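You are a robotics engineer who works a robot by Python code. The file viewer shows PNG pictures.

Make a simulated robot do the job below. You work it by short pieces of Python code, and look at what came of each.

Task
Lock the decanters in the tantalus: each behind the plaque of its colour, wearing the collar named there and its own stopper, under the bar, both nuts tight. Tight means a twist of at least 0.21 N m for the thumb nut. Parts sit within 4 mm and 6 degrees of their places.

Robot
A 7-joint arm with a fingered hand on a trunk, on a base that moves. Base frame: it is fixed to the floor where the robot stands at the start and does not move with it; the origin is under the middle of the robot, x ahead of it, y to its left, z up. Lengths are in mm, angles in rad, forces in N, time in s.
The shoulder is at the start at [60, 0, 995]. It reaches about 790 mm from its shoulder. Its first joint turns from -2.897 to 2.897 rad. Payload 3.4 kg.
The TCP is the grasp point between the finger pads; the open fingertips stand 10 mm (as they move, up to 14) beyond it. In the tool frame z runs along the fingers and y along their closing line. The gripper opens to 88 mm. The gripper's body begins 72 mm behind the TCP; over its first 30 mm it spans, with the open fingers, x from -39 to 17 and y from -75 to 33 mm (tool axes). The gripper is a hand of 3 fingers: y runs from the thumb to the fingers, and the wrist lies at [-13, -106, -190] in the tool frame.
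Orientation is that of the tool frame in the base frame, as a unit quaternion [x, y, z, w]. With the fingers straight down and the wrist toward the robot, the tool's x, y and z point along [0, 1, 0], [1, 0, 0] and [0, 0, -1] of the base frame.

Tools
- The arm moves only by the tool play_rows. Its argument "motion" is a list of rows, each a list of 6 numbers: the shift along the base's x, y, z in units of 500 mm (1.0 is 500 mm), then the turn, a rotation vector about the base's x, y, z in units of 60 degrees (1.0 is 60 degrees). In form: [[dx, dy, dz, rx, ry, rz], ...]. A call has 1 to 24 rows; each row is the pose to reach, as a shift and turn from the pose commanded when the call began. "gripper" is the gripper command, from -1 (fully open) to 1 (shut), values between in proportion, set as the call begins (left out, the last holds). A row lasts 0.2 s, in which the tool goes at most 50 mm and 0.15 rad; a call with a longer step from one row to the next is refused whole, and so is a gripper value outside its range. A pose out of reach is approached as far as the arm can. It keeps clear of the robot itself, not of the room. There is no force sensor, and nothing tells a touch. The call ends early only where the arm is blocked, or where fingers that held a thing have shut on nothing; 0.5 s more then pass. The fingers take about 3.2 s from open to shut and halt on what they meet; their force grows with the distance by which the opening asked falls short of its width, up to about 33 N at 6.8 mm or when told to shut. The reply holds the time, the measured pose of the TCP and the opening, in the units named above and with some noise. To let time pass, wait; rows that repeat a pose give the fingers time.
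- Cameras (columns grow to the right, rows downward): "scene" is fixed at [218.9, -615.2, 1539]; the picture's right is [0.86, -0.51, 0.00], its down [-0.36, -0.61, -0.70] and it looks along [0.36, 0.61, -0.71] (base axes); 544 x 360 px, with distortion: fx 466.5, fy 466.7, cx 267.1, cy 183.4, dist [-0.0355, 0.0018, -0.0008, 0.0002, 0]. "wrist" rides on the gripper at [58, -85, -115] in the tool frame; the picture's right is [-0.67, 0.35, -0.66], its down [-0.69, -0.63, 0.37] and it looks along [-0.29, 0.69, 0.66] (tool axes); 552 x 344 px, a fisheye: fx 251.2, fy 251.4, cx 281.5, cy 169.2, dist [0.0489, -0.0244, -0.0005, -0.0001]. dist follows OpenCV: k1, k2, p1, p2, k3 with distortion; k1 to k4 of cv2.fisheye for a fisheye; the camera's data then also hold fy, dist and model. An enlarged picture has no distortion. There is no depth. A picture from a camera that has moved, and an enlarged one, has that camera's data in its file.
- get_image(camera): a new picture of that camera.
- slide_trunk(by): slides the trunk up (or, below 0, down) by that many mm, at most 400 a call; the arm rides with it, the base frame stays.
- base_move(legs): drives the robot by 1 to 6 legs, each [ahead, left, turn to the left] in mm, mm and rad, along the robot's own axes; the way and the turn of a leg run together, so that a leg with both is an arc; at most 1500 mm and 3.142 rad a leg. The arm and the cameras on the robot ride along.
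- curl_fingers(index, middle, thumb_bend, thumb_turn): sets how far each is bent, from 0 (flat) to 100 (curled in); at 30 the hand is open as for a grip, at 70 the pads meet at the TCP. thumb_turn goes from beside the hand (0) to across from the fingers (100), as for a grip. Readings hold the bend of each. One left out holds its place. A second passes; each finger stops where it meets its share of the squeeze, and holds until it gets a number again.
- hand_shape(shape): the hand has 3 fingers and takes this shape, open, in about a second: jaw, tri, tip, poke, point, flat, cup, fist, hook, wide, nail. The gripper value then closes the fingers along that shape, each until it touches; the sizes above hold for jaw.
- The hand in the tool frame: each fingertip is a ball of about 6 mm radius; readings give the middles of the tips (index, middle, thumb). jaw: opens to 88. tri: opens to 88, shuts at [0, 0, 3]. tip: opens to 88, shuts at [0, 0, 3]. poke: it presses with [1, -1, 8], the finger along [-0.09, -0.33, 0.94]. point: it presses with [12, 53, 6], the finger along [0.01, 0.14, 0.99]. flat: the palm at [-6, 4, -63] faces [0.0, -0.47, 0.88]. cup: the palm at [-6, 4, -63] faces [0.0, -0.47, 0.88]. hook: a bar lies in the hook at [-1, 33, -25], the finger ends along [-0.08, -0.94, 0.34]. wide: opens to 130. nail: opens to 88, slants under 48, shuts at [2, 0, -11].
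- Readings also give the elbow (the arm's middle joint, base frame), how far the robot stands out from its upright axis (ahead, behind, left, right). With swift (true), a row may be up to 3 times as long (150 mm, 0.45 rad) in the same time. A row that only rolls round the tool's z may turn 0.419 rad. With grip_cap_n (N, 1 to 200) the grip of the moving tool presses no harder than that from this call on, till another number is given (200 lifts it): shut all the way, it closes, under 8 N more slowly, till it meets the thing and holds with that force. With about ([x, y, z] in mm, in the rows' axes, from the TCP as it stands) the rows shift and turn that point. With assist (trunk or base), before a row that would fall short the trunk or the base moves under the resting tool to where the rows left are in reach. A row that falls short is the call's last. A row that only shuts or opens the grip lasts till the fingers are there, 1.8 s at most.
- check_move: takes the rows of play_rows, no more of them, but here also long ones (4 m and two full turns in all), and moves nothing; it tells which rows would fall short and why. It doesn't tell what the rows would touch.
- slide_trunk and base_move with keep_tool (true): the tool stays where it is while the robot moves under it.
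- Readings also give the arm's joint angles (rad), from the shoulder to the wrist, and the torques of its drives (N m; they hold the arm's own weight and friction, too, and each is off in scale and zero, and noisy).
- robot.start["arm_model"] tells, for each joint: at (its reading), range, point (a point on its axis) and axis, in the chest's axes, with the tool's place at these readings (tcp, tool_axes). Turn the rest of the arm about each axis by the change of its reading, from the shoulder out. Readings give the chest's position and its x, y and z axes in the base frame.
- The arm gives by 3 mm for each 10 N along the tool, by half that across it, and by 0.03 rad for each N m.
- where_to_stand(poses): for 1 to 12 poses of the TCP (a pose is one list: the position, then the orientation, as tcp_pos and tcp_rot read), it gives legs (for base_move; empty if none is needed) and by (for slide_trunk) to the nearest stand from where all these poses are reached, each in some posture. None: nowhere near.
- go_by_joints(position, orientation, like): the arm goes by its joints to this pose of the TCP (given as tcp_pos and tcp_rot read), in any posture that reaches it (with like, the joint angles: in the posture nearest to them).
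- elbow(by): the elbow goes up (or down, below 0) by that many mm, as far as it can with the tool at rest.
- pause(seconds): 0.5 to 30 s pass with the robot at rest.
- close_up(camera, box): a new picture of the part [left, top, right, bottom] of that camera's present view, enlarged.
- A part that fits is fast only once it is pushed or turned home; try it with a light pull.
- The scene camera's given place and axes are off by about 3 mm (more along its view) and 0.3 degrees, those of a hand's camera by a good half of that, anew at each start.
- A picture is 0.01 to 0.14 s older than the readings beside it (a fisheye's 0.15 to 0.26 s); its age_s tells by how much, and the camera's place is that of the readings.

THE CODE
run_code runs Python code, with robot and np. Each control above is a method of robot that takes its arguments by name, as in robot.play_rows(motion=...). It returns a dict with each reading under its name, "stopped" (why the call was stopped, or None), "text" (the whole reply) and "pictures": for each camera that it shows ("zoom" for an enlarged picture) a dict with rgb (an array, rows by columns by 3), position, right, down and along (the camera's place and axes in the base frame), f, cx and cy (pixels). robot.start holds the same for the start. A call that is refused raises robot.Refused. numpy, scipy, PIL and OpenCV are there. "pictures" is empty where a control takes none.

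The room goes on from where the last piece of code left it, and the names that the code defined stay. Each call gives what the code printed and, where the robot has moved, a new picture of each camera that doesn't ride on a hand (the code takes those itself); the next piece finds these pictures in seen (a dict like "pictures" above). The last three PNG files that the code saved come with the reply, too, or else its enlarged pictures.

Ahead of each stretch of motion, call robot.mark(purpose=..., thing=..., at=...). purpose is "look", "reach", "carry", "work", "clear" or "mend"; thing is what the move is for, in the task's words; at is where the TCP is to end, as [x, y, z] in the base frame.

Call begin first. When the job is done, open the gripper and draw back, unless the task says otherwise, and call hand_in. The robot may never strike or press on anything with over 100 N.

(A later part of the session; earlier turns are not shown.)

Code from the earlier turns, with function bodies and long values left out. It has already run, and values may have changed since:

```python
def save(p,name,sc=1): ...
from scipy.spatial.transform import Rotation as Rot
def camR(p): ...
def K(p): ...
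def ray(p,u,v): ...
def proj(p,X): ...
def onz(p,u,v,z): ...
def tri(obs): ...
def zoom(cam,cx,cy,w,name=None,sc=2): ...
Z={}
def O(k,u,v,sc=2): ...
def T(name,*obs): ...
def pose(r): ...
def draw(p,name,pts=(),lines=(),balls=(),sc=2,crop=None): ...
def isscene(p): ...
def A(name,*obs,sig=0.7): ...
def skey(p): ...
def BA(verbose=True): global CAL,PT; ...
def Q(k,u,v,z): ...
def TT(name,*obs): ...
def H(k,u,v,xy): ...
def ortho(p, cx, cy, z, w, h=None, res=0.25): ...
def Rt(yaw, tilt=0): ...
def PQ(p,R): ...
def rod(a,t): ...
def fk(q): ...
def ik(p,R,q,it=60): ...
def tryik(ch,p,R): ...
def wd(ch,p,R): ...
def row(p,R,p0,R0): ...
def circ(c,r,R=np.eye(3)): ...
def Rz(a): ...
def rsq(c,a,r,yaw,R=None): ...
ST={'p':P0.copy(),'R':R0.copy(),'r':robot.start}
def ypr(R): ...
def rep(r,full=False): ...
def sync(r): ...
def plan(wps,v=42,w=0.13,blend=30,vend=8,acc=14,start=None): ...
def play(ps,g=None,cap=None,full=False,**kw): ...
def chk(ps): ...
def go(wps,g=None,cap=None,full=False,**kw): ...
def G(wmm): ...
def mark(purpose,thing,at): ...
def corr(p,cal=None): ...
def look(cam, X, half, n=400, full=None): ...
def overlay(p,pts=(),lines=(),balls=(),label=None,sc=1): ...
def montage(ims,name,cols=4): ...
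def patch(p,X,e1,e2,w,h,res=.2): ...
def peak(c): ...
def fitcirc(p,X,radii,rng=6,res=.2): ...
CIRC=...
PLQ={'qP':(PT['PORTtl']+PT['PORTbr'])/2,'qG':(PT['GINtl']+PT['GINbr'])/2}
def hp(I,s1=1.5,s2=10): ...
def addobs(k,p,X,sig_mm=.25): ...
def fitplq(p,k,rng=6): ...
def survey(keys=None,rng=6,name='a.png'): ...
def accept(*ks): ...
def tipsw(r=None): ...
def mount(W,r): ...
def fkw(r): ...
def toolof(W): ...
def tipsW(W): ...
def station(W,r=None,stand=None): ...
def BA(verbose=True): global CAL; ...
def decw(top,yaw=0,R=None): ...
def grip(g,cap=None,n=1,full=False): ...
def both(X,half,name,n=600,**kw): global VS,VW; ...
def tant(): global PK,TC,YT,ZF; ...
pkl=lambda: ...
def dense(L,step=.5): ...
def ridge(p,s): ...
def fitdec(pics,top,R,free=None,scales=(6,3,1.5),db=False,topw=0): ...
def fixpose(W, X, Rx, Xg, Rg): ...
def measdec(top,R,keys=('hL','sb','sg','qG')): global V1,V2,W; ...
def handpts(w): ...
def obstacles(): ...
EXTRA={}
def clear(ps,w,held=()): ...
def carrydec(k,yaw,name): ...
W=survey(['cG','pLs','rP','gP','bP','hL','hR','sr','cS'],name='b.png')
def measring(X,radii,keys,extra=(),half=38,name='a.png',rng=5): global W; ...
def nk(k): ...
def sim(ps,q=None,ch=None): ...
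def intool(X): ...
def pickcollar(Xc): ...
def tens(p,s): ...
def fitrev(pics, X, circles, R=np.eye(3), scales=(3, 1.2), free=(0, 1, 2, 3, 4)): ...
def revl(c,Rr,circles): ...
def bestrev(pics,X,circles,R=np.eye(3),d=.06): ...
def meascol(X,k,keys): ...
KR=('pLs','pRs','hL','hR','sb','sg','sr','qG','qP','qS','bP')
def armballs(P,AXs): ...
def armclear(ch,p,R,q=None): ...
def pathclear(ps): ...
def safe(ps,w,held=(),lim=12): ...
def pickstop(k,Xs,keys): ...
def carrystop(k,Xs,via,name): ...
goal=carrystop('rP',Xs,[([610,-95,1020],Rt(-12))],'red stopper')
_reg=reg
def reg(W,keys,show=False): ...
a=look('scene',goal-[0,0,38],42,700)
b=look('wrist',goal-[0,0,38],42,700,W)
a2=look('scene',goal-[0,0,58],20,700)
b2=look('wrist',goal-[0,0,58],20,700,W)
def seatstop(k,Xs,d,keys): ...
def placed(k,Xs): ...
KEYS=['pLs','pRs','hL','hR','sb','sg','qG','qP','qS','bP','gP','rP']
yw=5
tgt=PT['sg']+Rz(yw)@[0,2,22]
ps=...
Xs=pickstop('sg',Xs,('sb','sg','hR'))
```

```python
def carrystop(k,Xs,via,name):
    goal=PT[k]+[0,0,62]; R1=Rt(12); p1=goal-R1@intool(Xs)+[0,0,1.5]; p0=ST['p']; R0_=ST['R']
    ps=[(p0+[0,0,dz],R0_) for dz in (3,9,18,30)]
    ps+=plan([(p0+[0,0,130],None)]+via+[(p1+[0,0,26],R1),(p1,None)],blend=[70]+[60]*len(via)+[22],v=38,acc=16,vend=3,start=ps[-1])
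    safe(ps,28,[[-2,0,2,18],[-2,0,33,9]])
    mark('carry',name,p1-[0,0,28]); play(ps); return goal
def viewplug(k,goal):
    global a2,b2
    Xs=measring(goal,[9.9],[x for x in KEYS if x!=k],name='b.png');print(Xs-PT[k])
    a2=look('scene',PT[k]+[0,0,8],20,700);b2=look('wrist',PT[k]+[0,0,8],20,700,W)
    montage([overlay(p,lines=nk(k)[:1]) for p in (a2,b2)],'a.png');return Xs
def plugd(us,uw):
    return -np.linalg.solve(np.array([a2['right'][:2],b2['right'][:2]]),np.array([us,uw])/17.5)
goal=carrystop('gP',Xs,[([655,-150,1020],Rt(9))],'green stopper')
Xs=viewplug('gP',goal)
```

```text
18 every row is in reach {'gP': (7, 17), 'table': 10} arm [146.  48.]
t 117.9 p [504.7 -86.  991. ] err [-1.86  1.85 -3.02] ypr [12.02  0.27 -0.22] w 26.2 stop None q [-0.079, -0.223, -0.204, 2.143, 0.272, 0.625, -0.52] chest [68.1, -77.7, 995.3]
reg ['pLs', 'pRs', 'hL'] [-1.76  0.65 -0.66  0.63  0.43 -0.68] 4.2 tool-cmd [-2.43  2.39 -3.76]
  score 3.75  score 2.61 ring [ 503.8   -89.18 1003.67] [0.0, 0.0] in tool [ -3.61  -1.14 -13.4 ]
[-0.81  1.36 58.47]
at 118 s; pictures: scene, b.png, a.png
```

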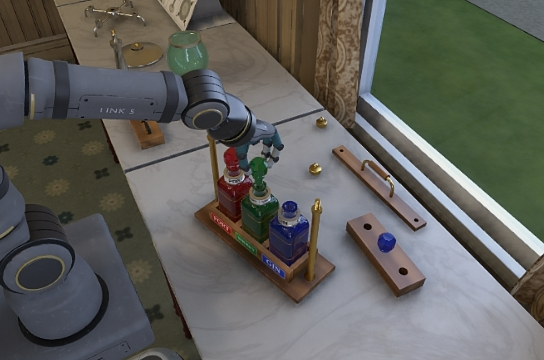

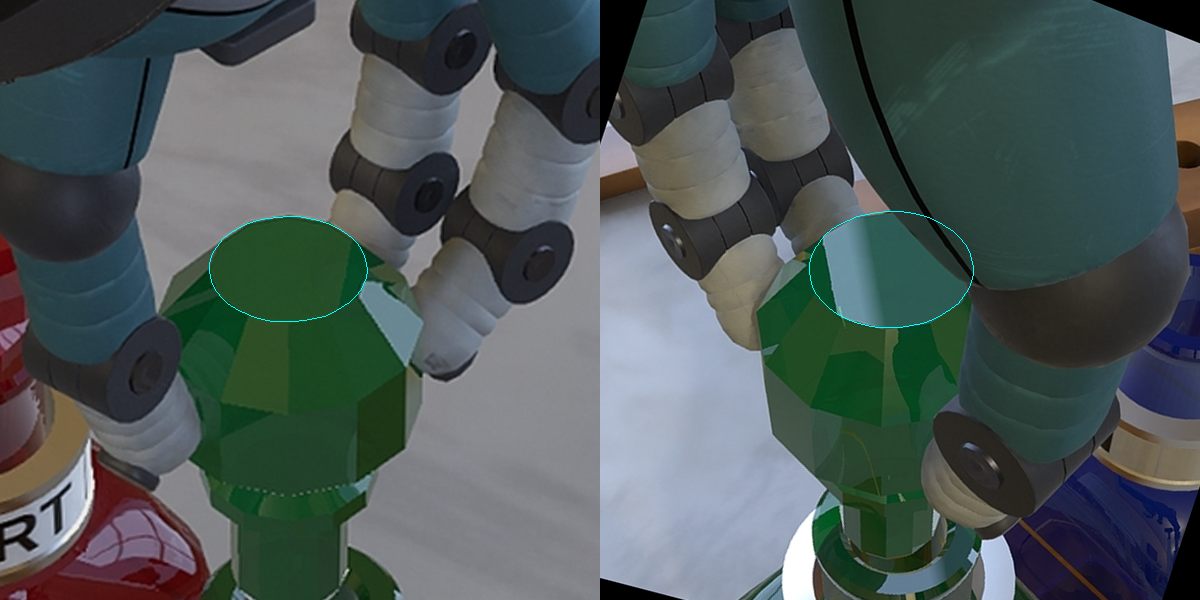

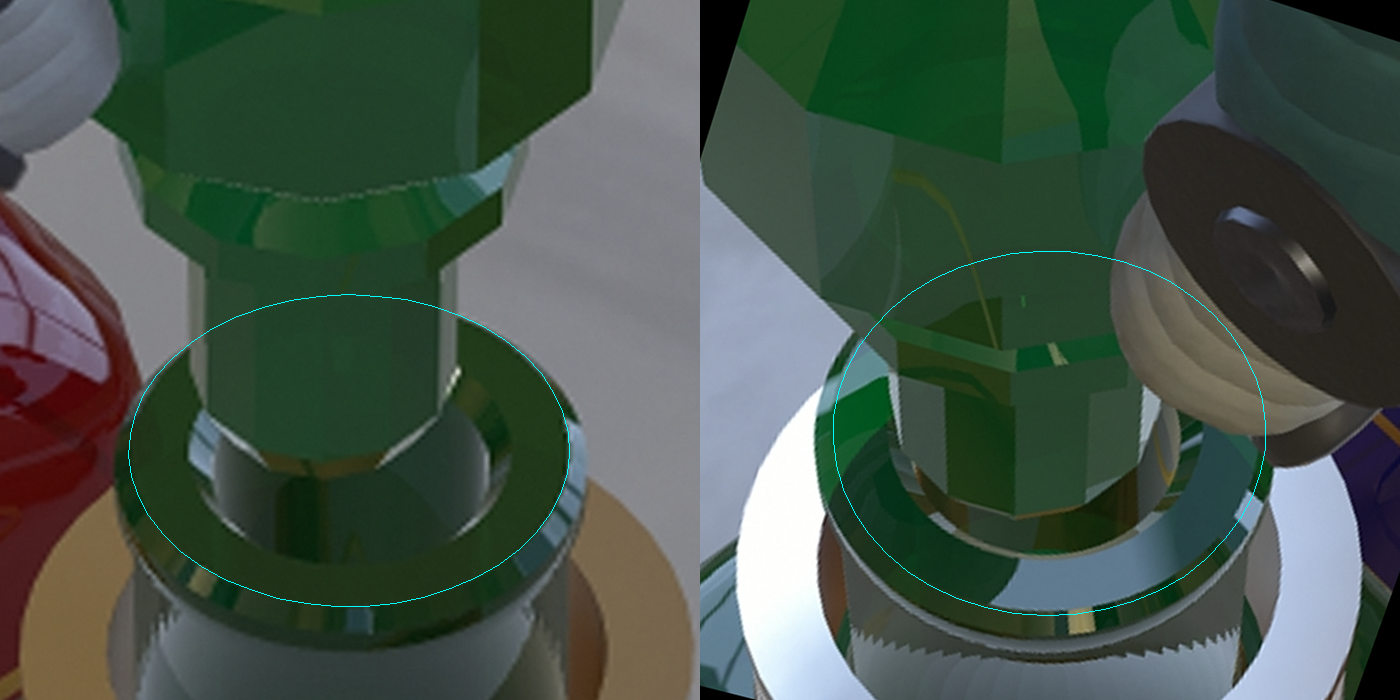

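```python
d=plugd(-27,-17.5);print(d)
p0=ST['p'];play([(p0+np.r_[d*.8,-1.5],ST['R']),(p0+np.r_[d*.8,-4],ST['R'])])
Xs=viewplug('gP',Xs+np.r_[d,-4])
```

```text
[ 0.91 -1.54]
t 118.7 p [506.3 -88.8 988.4] err [-0.99  0.28 -1.62] ypr [12.02  0.27 -0.22] w 26.2 stop None q [-0.08, -0.209, -0.215, 2.14, 0.284, 0.618, -0.541] chest [68.1, -77.7, 995.3]
reg ['pLs', 'pRs', 'hL', 'qG', 'qP', 'qS'] [-0.48  0.19 -0.27  0.45  0.03 -0.27] 3.4 tool-cmd [-0.79  0.6  -1.54]
  score 3.79  score 2.62 ring [ 506.18  -92.26 1001.77] [0.0, 0.0] in tool [ -3.66  -1.13 -13.27]
[ 1.57 -1.72 56.57]
at 119 s; pictures: scene, b.png, a.png
```

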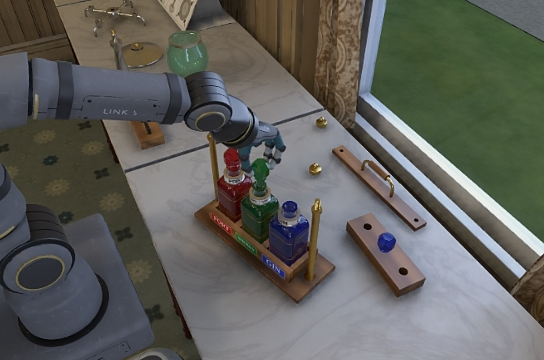

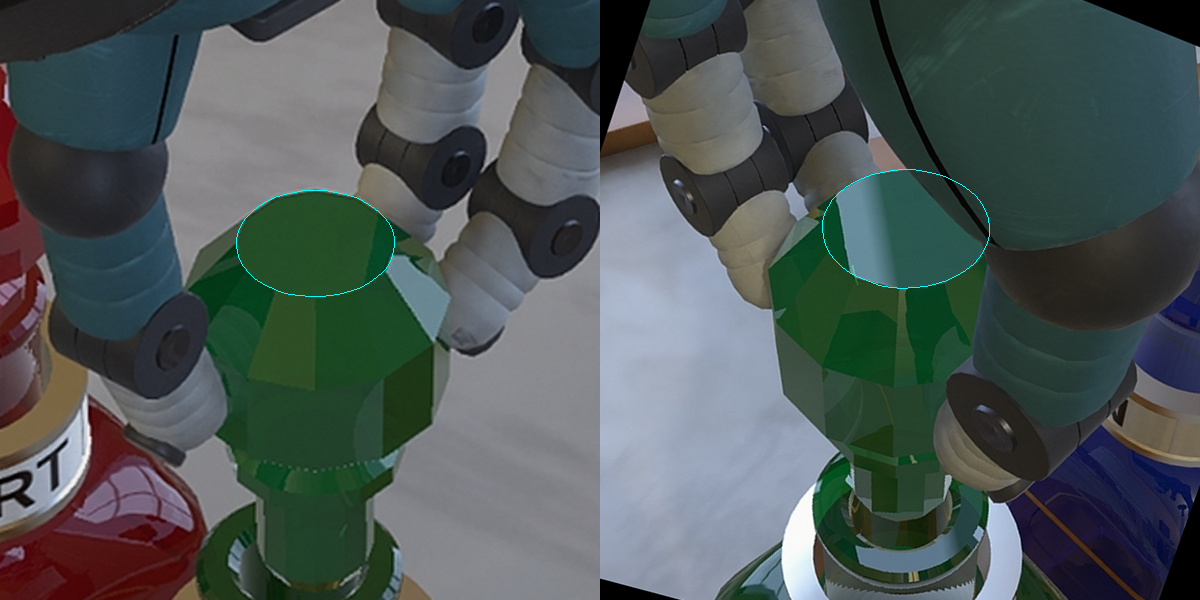

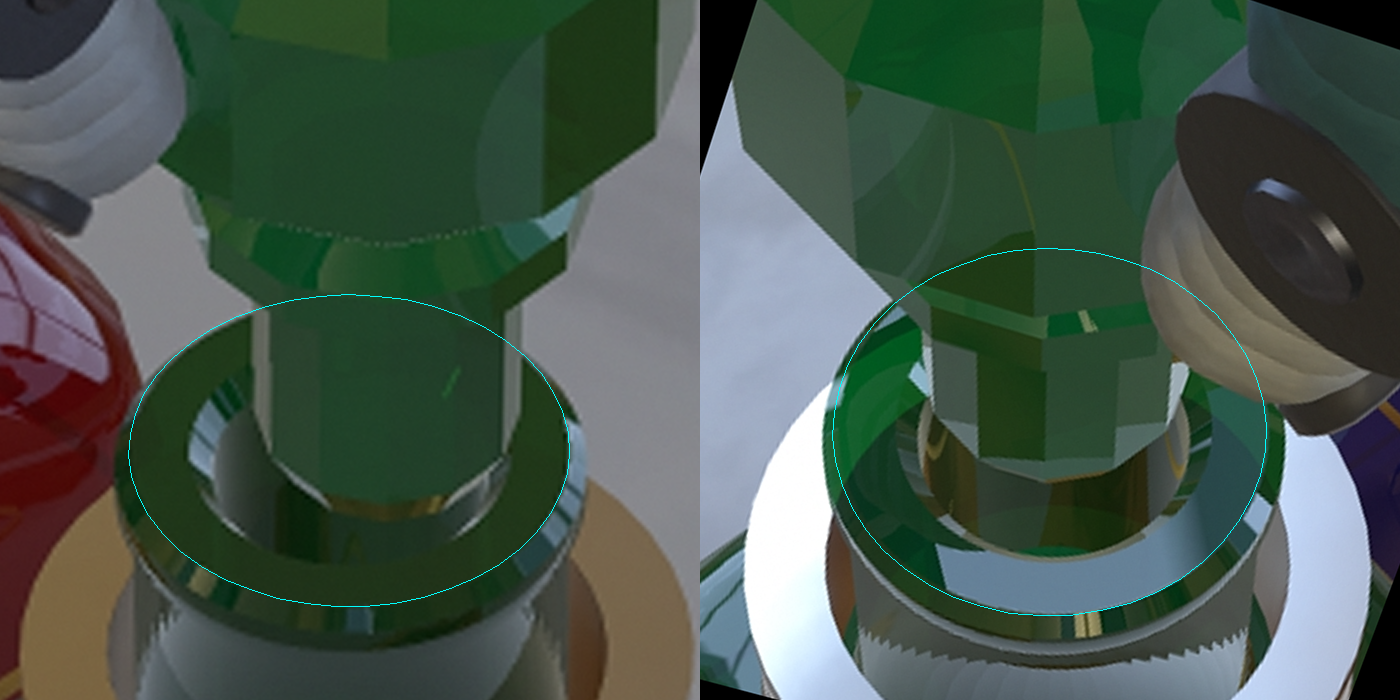

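```python
d=plugd(36,5);print(d)
p0=ST['p'];play([(p0+np.r_[d*1.1,-.5],ST['R']),(p0+np.r_[d*1.1,-2],ST['R'])])
Xs=viewplug('gP',Xs+np.r_[d,-2])
e=(Xs-PT['gP'])[:2]
if np.linalg.norm(e)<1:
    Xs=seatstop('gP',Xs,-e*.7,[x for x in KEYS if x!='gP'])
```

```text
[-1.74  1.11]
t 119.4 p [505.9 -89.6 985.1] err [ 0.52 -1.74 -2.92] ypr [12.02  0.27 -0.22] w 26.2 stop None q [-0.08, -0.215, -0.215, 2.15, 0.284, 0.611, -0.543] chest [66.9, -77.5, 995.1]
reg ['pLs', 'pRs', 'hL', 'qG', 'qP', 'qS'] [-0.   -0.74 -1.09  1.08  0.52 -0.41] 4.9 tool-cmd [-0.04 -0.28 -1.68]
  score 3.86  score 2.49 ring [504.44 -91.77 999.84] [0.3, 0.3] in tool [ -3.38  -1.67 -13.48]
[-0.17 -1.23 54.64]
at 119 s; pictures: scene, b.png, a.png
```

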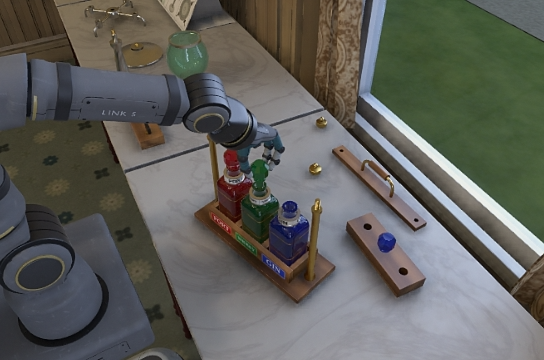

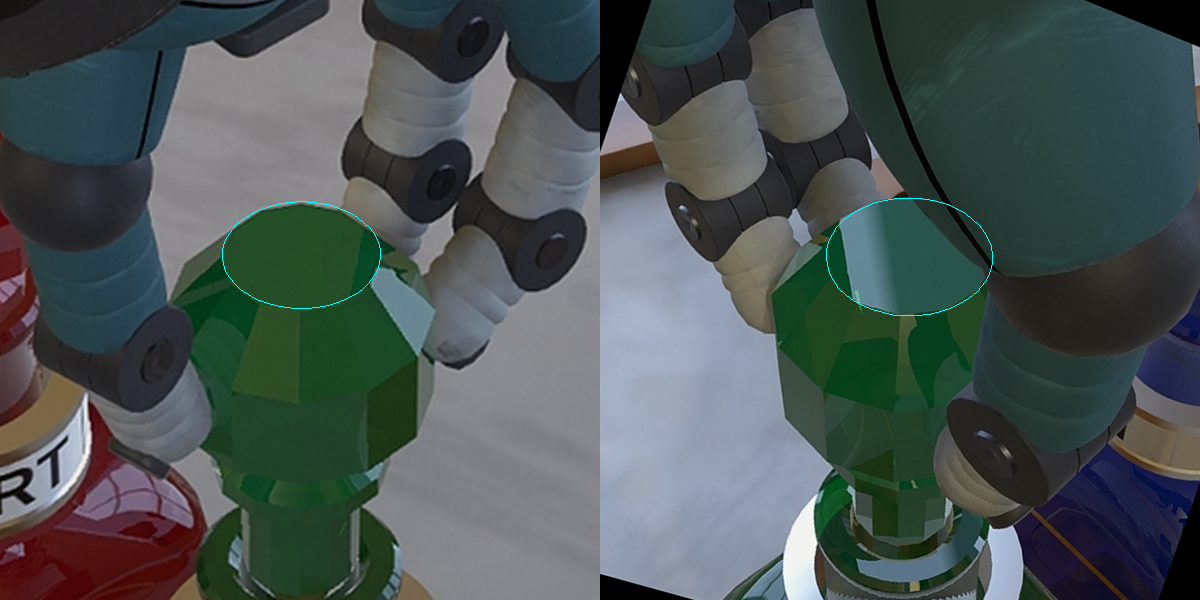

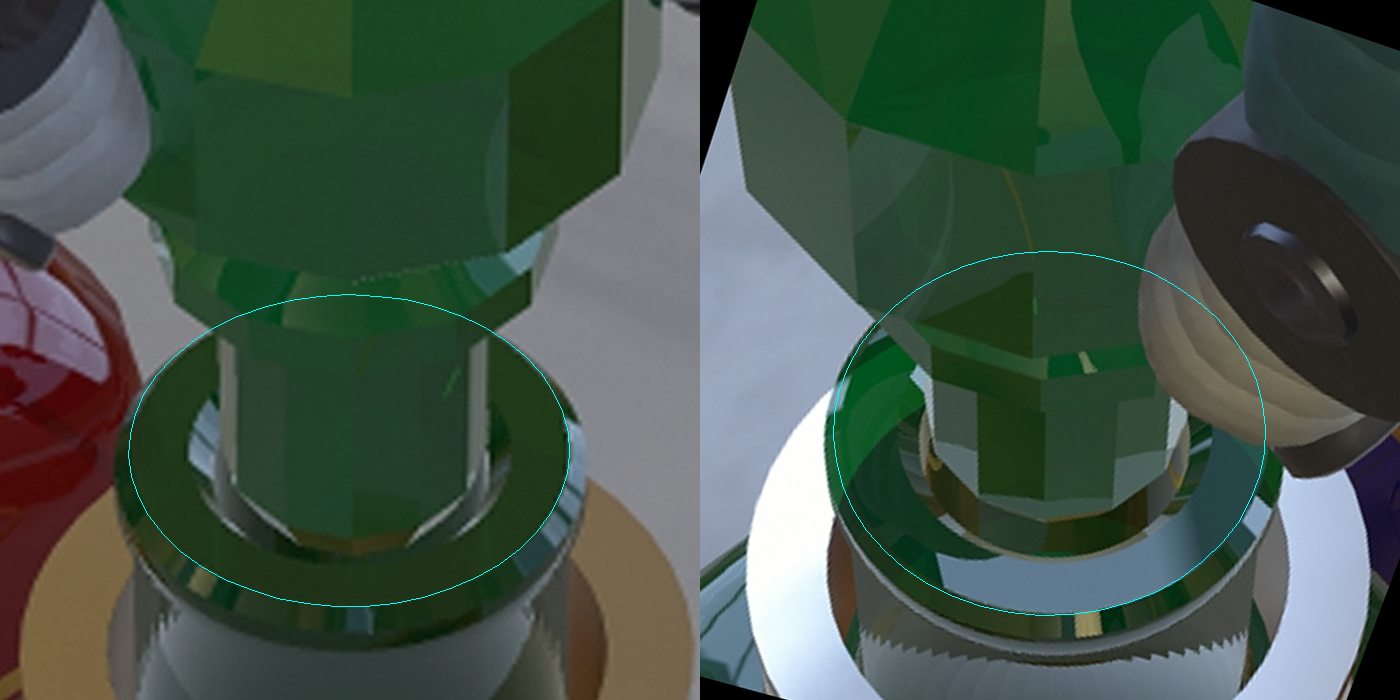

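```python
Xs=seatstop('gP',Xs,[0,.3],[x for x in KEYS if x!='gP'])
assert abs(Xs[2]-PT['gP'][2]-35.8)<.8
import shutil; shutil.copy('a.png','d.png')
placed('gP',Xs)
mark('clear','green stopper',ST['p']+[0,0,45]); grip(G(56))
yw=-52; tgt=PT['sb']+Rz(yw)@[0,2,23]
ps=plan([(ST['p']+[0,0,55],Rt(12)),([640,-160,1010],Rt(-25)),(np.r_[tgt[:2],945],Rt(yw)),(tgt,None)],blend=[22,70,50],v=38,acc=12,vend=5);safe(ps+[(tgt-[0,0,35],Rt(yw))],56)
mark('reach','blue stopper',tgt-[0,0,35]); play(ps)
v=look('scene',PT['sb'],30,300);X,s=fitcirc(v,PT['sb'],[9.9],4);print('moved',X-PT['sb'],s);PT['sb']=X
Xs=measring(PT['sb'],[9.9],('sb','hR'),name='c.png');print(Xs-PT['sb'])
```

```text
t 121.1 p [506.4 -88.6 966.7] err [ 1.02 -1.04 -0.58] ypr [12.02  0.27 -0.22] w 26.2 stop None q [-0.093, -0.192, -0.225, 2.192, 0.318, 0.548, -0.578] chest [66.7, -77.5, 995.2]
reg ['pLs', 'pRs', 'hL', 'qG', 'qS'] [-0.12  0.05 -0.31 -0.04 -0.89 -0.82] 3.4 tool-cmd [0.79 0.34 0.15]
  score 3.62  score 2.32 ring [505.08 -90.48 981.47] [0.1, 0.1] in tool [ -3.02  -1.78 -14.02]
[ 0.47  0.06 36.27] [-0.54, -2.85, 0.57, -2.97, 0.09, 0.01, 0.1] [[5.5, 16.9, 3.7], [-10.5, 18.1, 4.4], [-0.4, -21.7, 2.8]]
t 122.5 p [505.9 -88.4 966. ] err [ 0.52 -0.84 -1.28] ypr [12.02  0.27 -0.22] w 55.4 stop None q [-0.093, -0.19, -0.227, 2.194, 0.319, 0.546, -0.579] chest [66.9, -77.5, 995.1]
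16 every row is in reach {'gP': (21, 0), 'gPstop': (8, 1), 'table': 41} arm [136.  45.]
t 126.0 p [ 698.5 -243.7  865.2] err [ 0.75  0.24 -1.6 ] ypr [-51.93   0.29  -0.14] w 55.4 stop None q [-0.044, 0.815, -0.367, 1.222, -0.258, 0.672, 0.922] chest [69.0, -78.1, 995.5]
moved [-0.94  0.13  0.  ] 4.4217329025268555
reg ['sb', 'hR'] [ 0.57  0.69  0.64 -0.44  0.59  0.01] 1.4 tool-cmd [ 0.28 -0.82 -2.28]
  score 4.44  score 3.64 ring [ 695.2  -245.07  843.92] [0.0, 0.0] in tool [-2.43 -1.43 20.6 ]
[-0.03 -0.03  0.12]
at 126 s; pictures: scene, a.png, d.png, c.png
```

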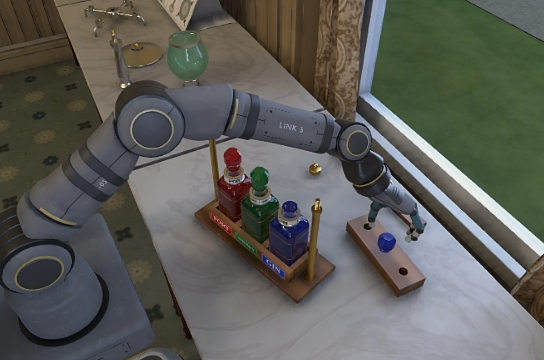

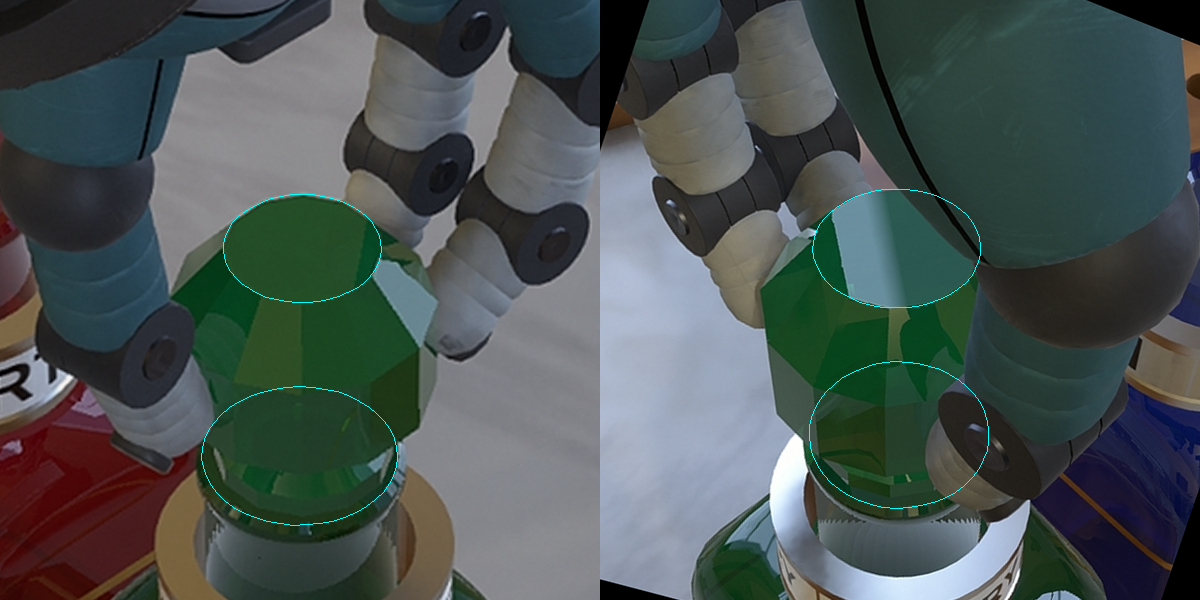

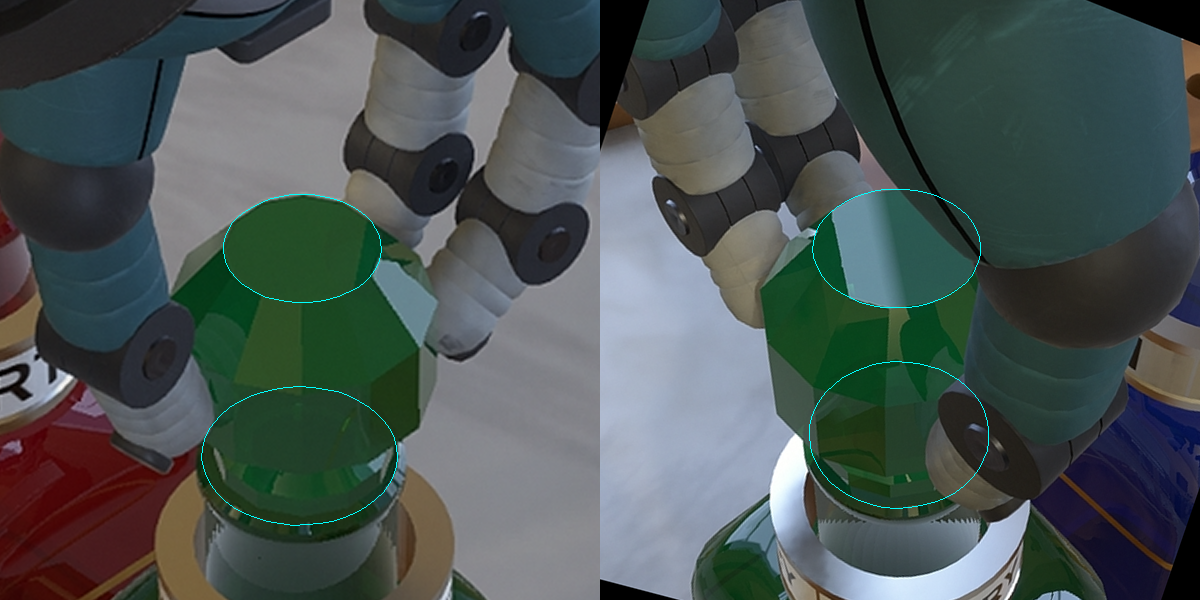

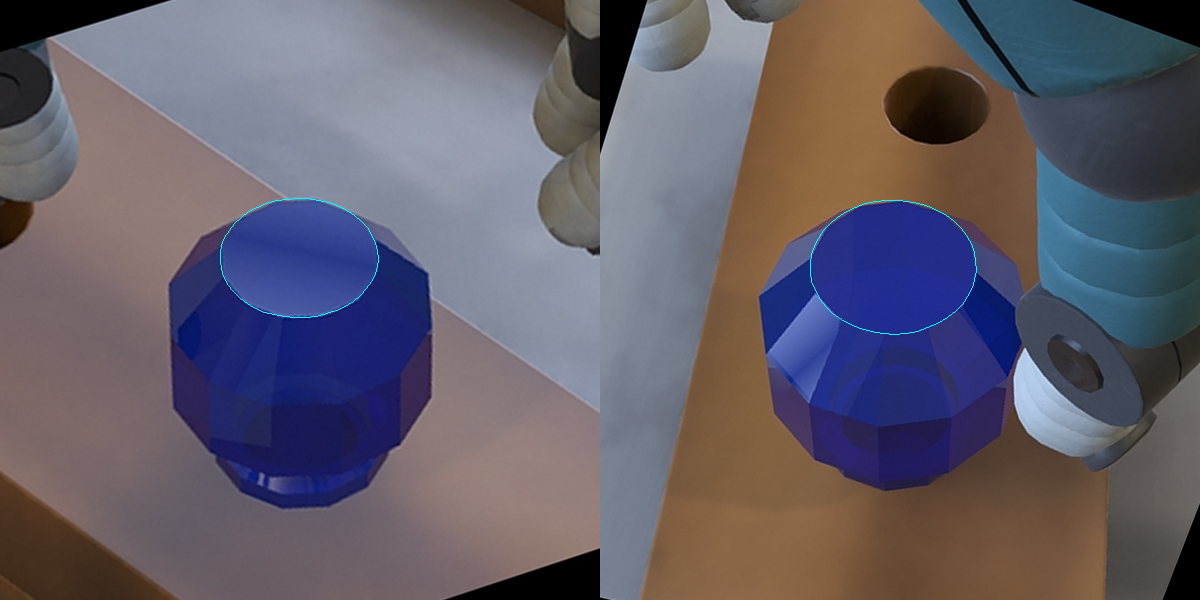

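```python
Xs=pickstop('sb',Xs,('sb','hR'))
assert 22<ST['r']['width']<33 and np.linalg.norm(intool(Xs)-[-2.5,-1,-13.5])<3
def tail(p1,R1,ds=(4,2,.7,0)): return [(p1+[0,0,d],R1) for d in ds]
k='bP';goal=PT[k]+[0,0,60]; R1=Rt(12); p1=goal-R1@intool(Xs)+[0,0,1.5]; p0=ST['p']; R0_=ST['R']
ps=[(p0+[0,0,dz],R0_) for dz in (3,9,18,30)]
ps+=plan([(p0+[0,0,120],None),([630,-150,1020],Rt(-12)),(p1+[0,0,32],R1),(p1+[0,0,8],None)],blend=[70,50,22],v=38,acc=16,vend=7,start=ps[-1])+tail(p1,R1)
safe(ps,28,[[-2,0,2,18],[-2,0,33,9]])
mark('carry','blue stopper',p1-[0,0,26]); play(ps)
Xs=viewplug('bP',goal)
```

```text
t 127.2 p [ 699.1 -244.9  830.8] err [ 2.14 -1.27 -2.39] ypr [-51.93   0.4   -0.1 ] w 55.4 stop None q [-0.054, 0.873, -0.379, 1.244, -0.262, 0.6, 0.962] chest [69.1, -78.1, 995.5]
reg ['sb', 'hR'] [ 0.52  0.48  0.21 -0.24  0.42  0.27] 0.8 tool-cmd [ 1.15 -1.43 -2.33]
  score 4.43  score 2.86 ring [ 695.31 -245.01  843.89] [0.0, 0.0] in tool [ -2.18  -1.81 -13.01]
t 129.2 p [ 699.1 -244.9  831. ] err [ 2.14 -1.27 -2.19] ypr [-51.93   0.4   -0.1 ] w 27.7 stop None q [-0.054, 0.873, -0.379, 1.244, -0.262, 0.6, 0.962] chest [69.1, -78.2, 995.5]
[[5.1, 17.8, 3.1], [-9.2, 18.8, 3.7], [-0.1, -21.9, 1.3]]
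reg ['hR'] [ 0.01  0.97  0.21 -0.4   0.07 -0.17] 0.9 tool-cmd [ 0.84 -1.01 -2.66]
  score 5.47  score 2.47 ring [ 695.05 -245.42  844.27] [0.2, 0.2] in tool [ -2.65  -1.13 -13.74]
21 every row is in reach {'bP': (6, 20), 'table': 11} arm [139.  45.]
t 134.0 p [ 524.5 -160.6  991.8] err [-0.53 -1.99 -1.16] ypr [12.34  0.32  0.03] w 26.5 stop None q [0.279, -0.07, -0.091, 1.993, 0.508, 0.73, -0.885] chest [68.5, -78.2, 995.5]
reg ['pLs', 'hL'] [-1.22 -0.06 -0.7   0.28 -1.37 -0.33] 2.0 tool-cmd [-0.42 -0.52 -1.67]
  score 3.61  score 3.14 ring [ 524.54 -161.89 1004.38] [0.0, 0.0] in tool [ -2.67  -0.68 -13.09]
[ 0.06 -0.45 59.18]
at 134 s; pictures: scene, b.png, a.png
```

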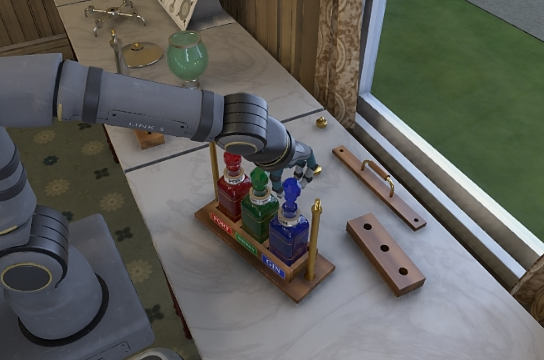

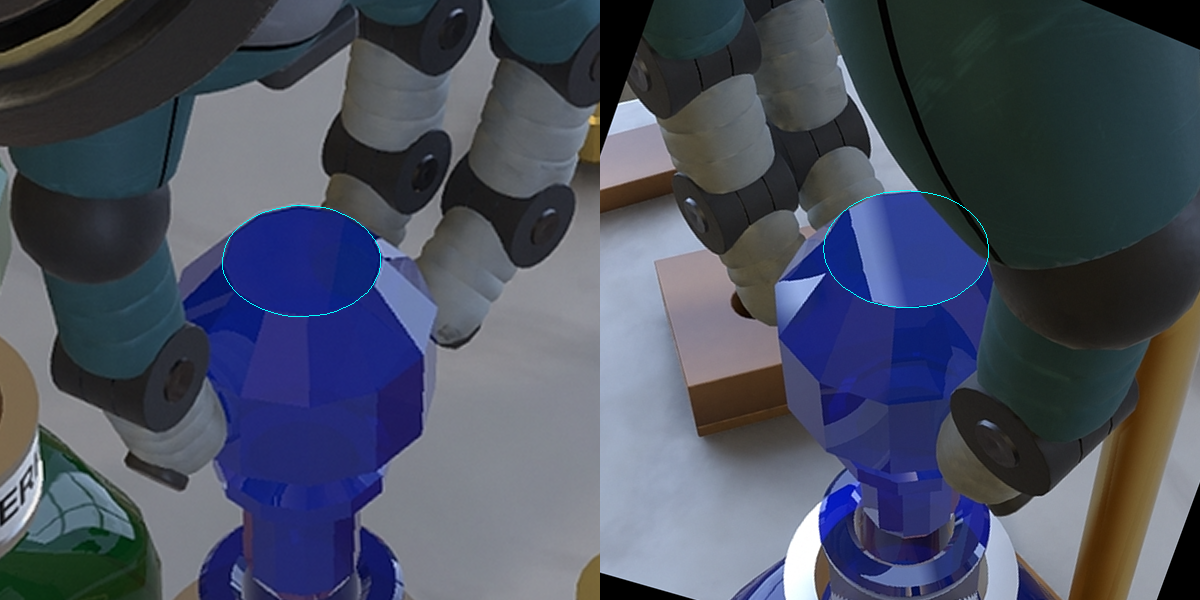

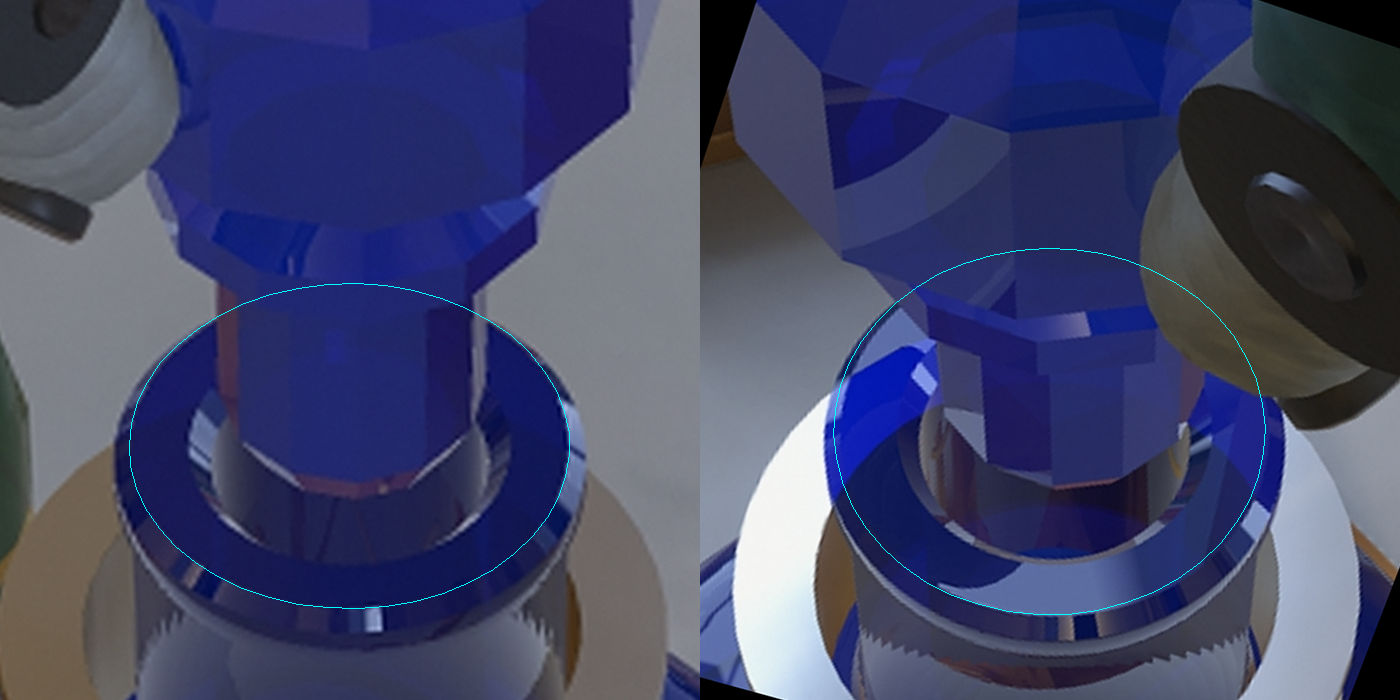

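```python
Xs=seatstop('bP',Xs,plugd(2,14)*.8,[x for x in KEYS if x!='bP'])
hc=(PT['hL']+PT['hR'])/2; print(PT['hL'],PT['hR'],np.linalg.norm(PT['hL']-PT['hR']),np.linalg.norm(PT['pLs']-PT['pRs']))
Z['bs']=look('scene',hc+[0,0,25],75,800);Z['bw']=look('wrist',hc+[0,0,25],75,800,W)
Ry=Rot.from_euler('x',90,degrees=True).as_matrix()
montage([overlay(Z[k],lines=[circ(hc+[0,s*30,48],8,Ry) for s in (-1,1)]) for k in ('bs','bw')],'b.png')
A('n1',('n1s',200,152,1)); 
n2=onz(corr(Z['n2s']),200,155,PT['n1'][2]);n1=onz(corr(Z['n1s']),200,152,PT['n1'][2]);print(n1,n2,PT['n1'])
NUT=[(0,9,'all'),(5,15,'all'),(15,15,'all'),(16.5,13.5,'all')]
montage([overlay(Z[k],lines=revl(np.r_[n[:2],780.3],np.eye(3),NUT),balls=[(n,6)],sc=1.7) for k,n in (('n1s',n1),('n2s',n2))],'c.png')
```

```text
t 135.7 p [ 525.8 -158.6  968. ] err [ 0.48 -0.57  0.32] ypr [12.18  0.02 -0.16] w 26.7 stop None q [0.272, -0.044, -0.094, 2.049, 0.56, 0.654, -0.948] chest [66.9, -78.4, 995.1]
reg ['pLs', 'pRs', 'hL', 'qG', 'qS'] [ 0.07 -0.25 -0.4   0.26 -1.78 -1.54] 3.5 tool-cmd [-0.02 -0.16  0.26]
  score 3.24  score 2.96 ring [ 524.94 -160.99  981.22] [0.1, 0.1] in tool [ -2.68  -0.96 -13.28]
[ 0.46  0.44 36.02] [-0.73, -3.42, 0.22, -2.39, 0.05, 0.12, 0.04] [[4.5, 17.3, 3.1], [-9.2, 18.8, 3.7], [-0.1, -21.9, 1.3]]
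[810.16  45.51 792.06] [ 810.92 -214.85  792.08] 260.3643250475858 259.92512278955354
[717.84  24.31 802.47] [832.91 162.78 802.47] [718.01  24.77 802.47]
at 136 s; pictures: scene, a.png, b.png, c.png
```

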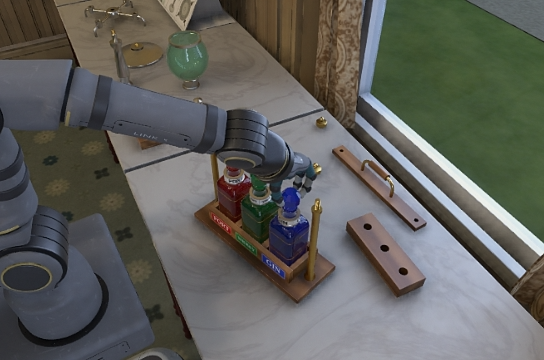

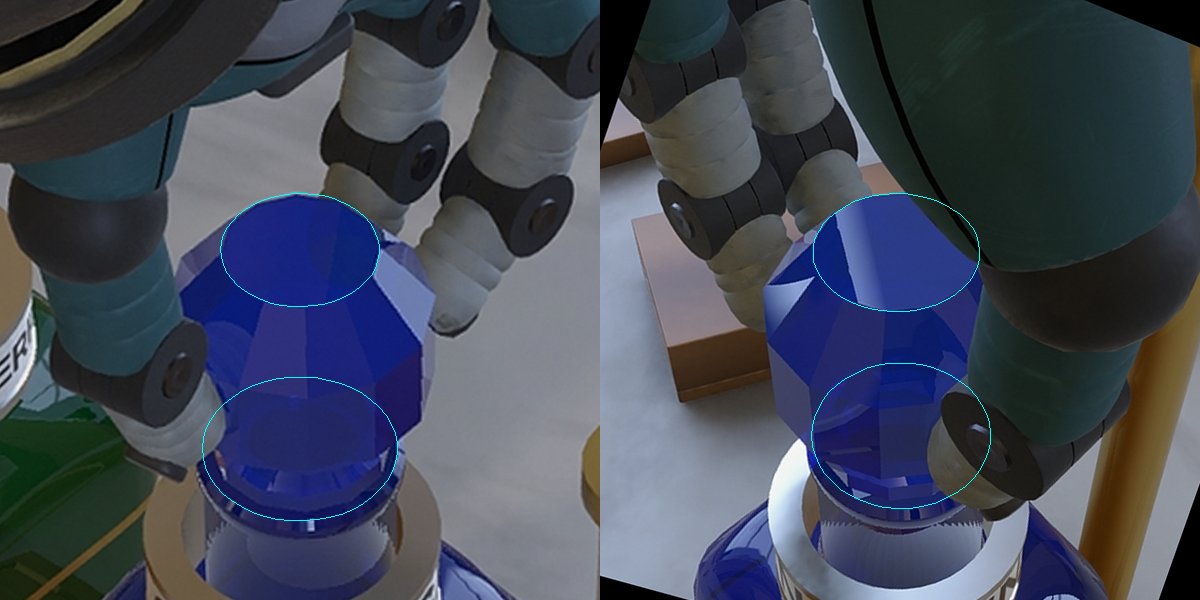

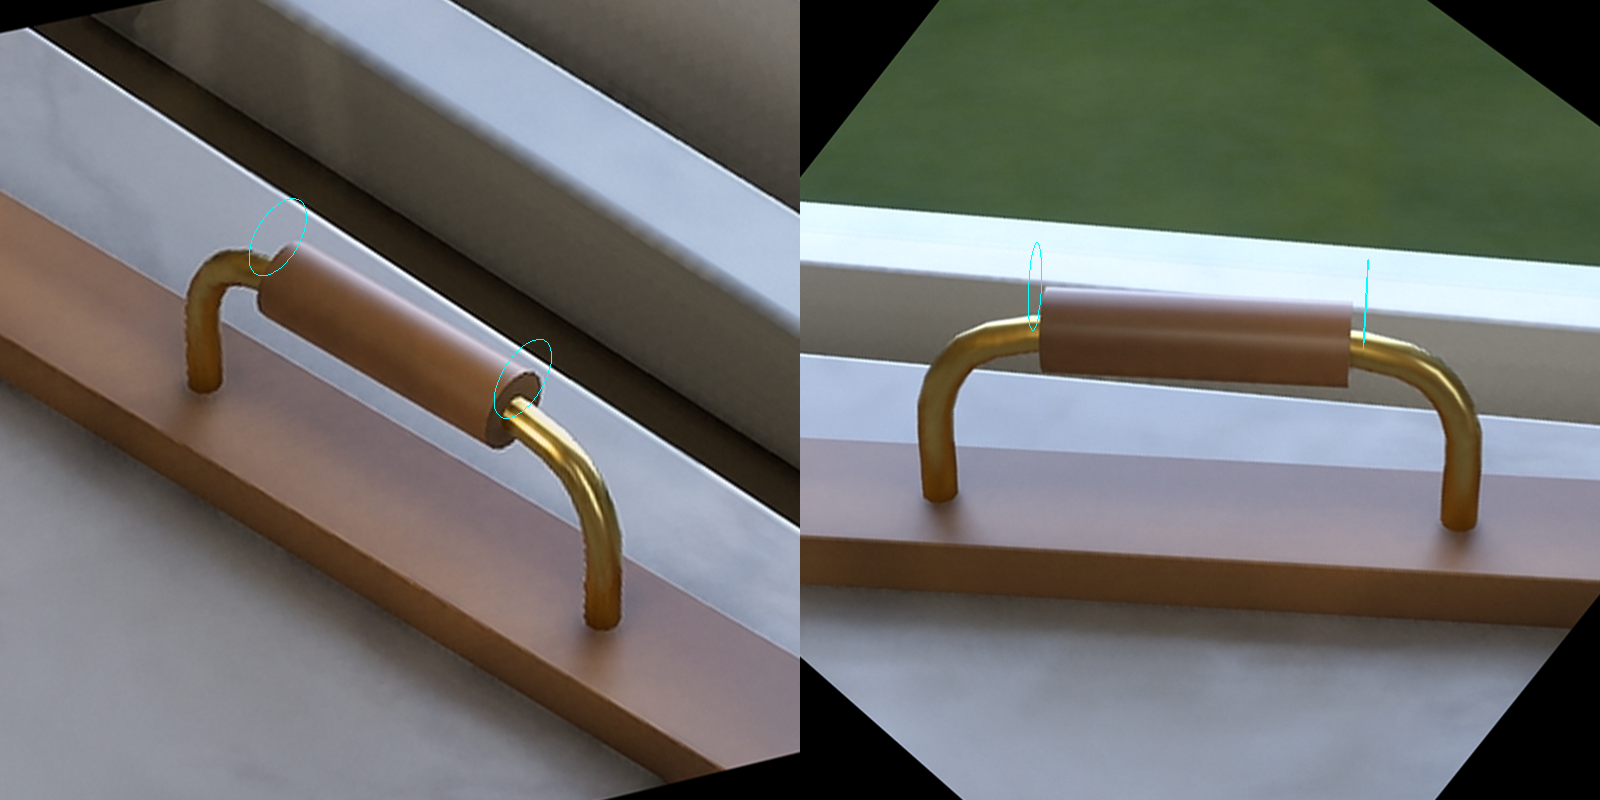

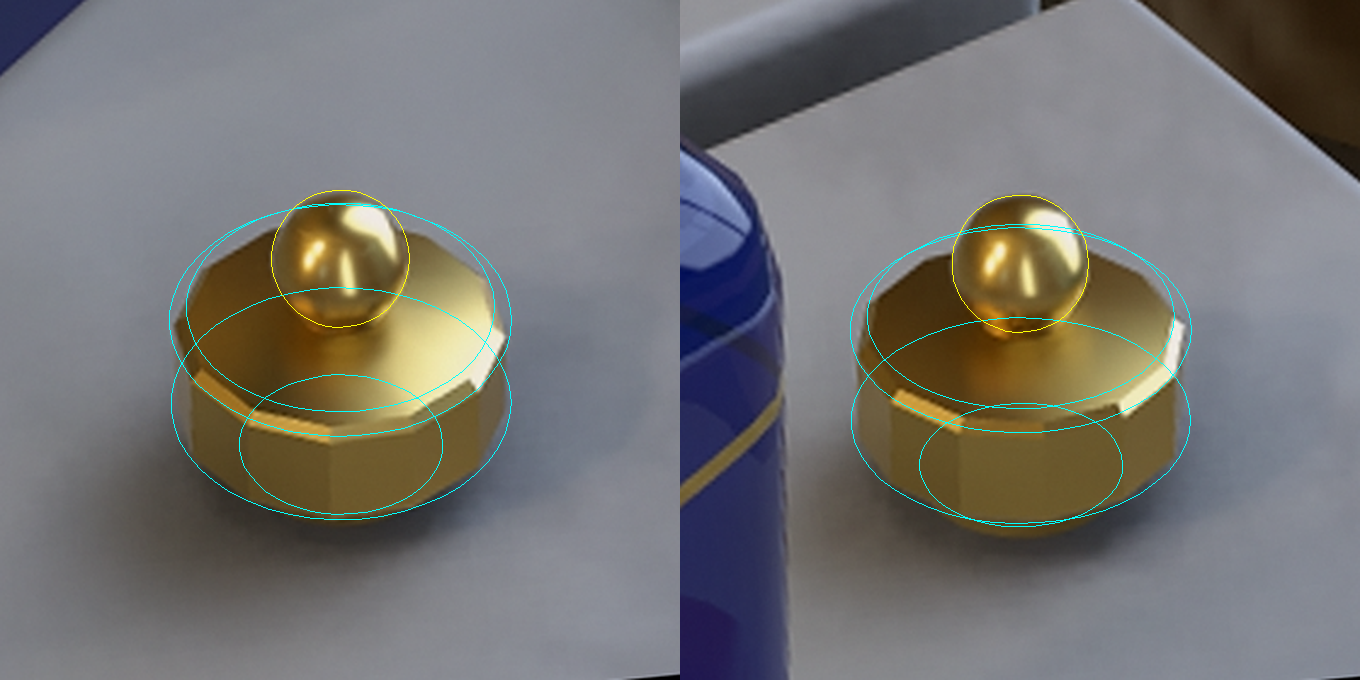

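```python
placed('bP',Xs)
print('edge',Q('sh',750,0,780),Q('sh',1040,712,780))
mark('clear','blue stopper',ST['p']+[0,0,60]); grip(G(50))
r=robot.slide_trunk(by=60); ST['p']=ST['p']+[0,0,60]; rep(r)
mark('reach','bar',ST['p']+[38,0,0])
c0=np.array(r['chest position'])
r=robot.base_move(legs=[[38,0,0]]); ST['p']=ST['p']+[38,0,0]; rep(r,True)
STAND=2
W=survey(['pLs','pRs','hL','hR','qG','qS','qP'],name='b.png');station(W)
for k in ('rPs','gPs','bPs'):
    CIRC[k]=[9.9]
```

```text
edge [318.23  86.93 780.  ] [ 294.76 -257.73  780.  ]
t 137.2 p [ 525.9 -156.6  966.3] err [ 0.58  1.43 -1.38] ypr [12.18  0.25 -0.05] w 49.0 stop None q [0.272, -0.04, -0.094, 2.051, 0.564, 0.653, -0.949] chest [67.2, -78.4, 995.0]
t 138.6 p [ 524.1 -160.2 1023.9] err [-1.22 -2.17 -3.78] ypr [12.18  0.25 -0.05] w 49.1 stop None q [0.291, -0.04, -0.077, 2.054, 0.565, 0.651, -0.955] chest [67.6, -78.5, 1055.4]
t 139.5 p [ 562.3 -158.8 1026.6] err [-1.02 -0.77 -1.08] ypr [12.18  0.25 -0.05] w 49.1 stop None q [0.291, -0.042, -0.077, 2.053, 0.565, 0.653, -0.953] chest [103.6, -78.2, 1054.6]
time: 139.5
tcp_pos: [562.3, -158.8, 1026.6]
tcp_rot: [0.628, 0.778, -0.002, -0.001]
width: 49.1
shape: jaw
bend: [47.0, 48.0, 49.0, 100.0]
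fingertips: [[4.2, 31.6, 3.7], [-9.4, 30.4, 3.4], [-1.0, -30.6, 1.9]]
joint angles: [0.291, -0.042, -0.077, 2.053, 0.565, 0.653, -0.953]
joint torques: [-0.17, -4.58, 0.12, -3.98, 0.3, -0.17, 0.05]
elbow: [187.4, -86.9, 1317.6]
trunk travel left (down, up): [-528.0, 62.0]
robot x, y, heading: [107.3, -76.9, 0.004]
stands out: [516.0, 259.0, 277.0, 277.0]
chest position: [103.6, -78.2, 1054.6]
chest axes: [[1.0, 0.0, 0.0015], [0.0, 1.0, -0.0004], [-0.0015, 0.0004, 1.0]]
pLs [-2.61  1.86  0.  ] 0.85
pRs [-3.19 -2.09  0.  ] 4.0
hL [0.48 1.37 0.  ] 6.72
hR [ 0.18 -0.34  0.  ] 5.89
qG [-0.53  2.64 -5.98] -1.0
qS [ 1.2  -4.33 -6.02] -1.0
qP [ 1.25 -4.87  4.36] 0.19
at 140 s; pictures: scene, b.png
```

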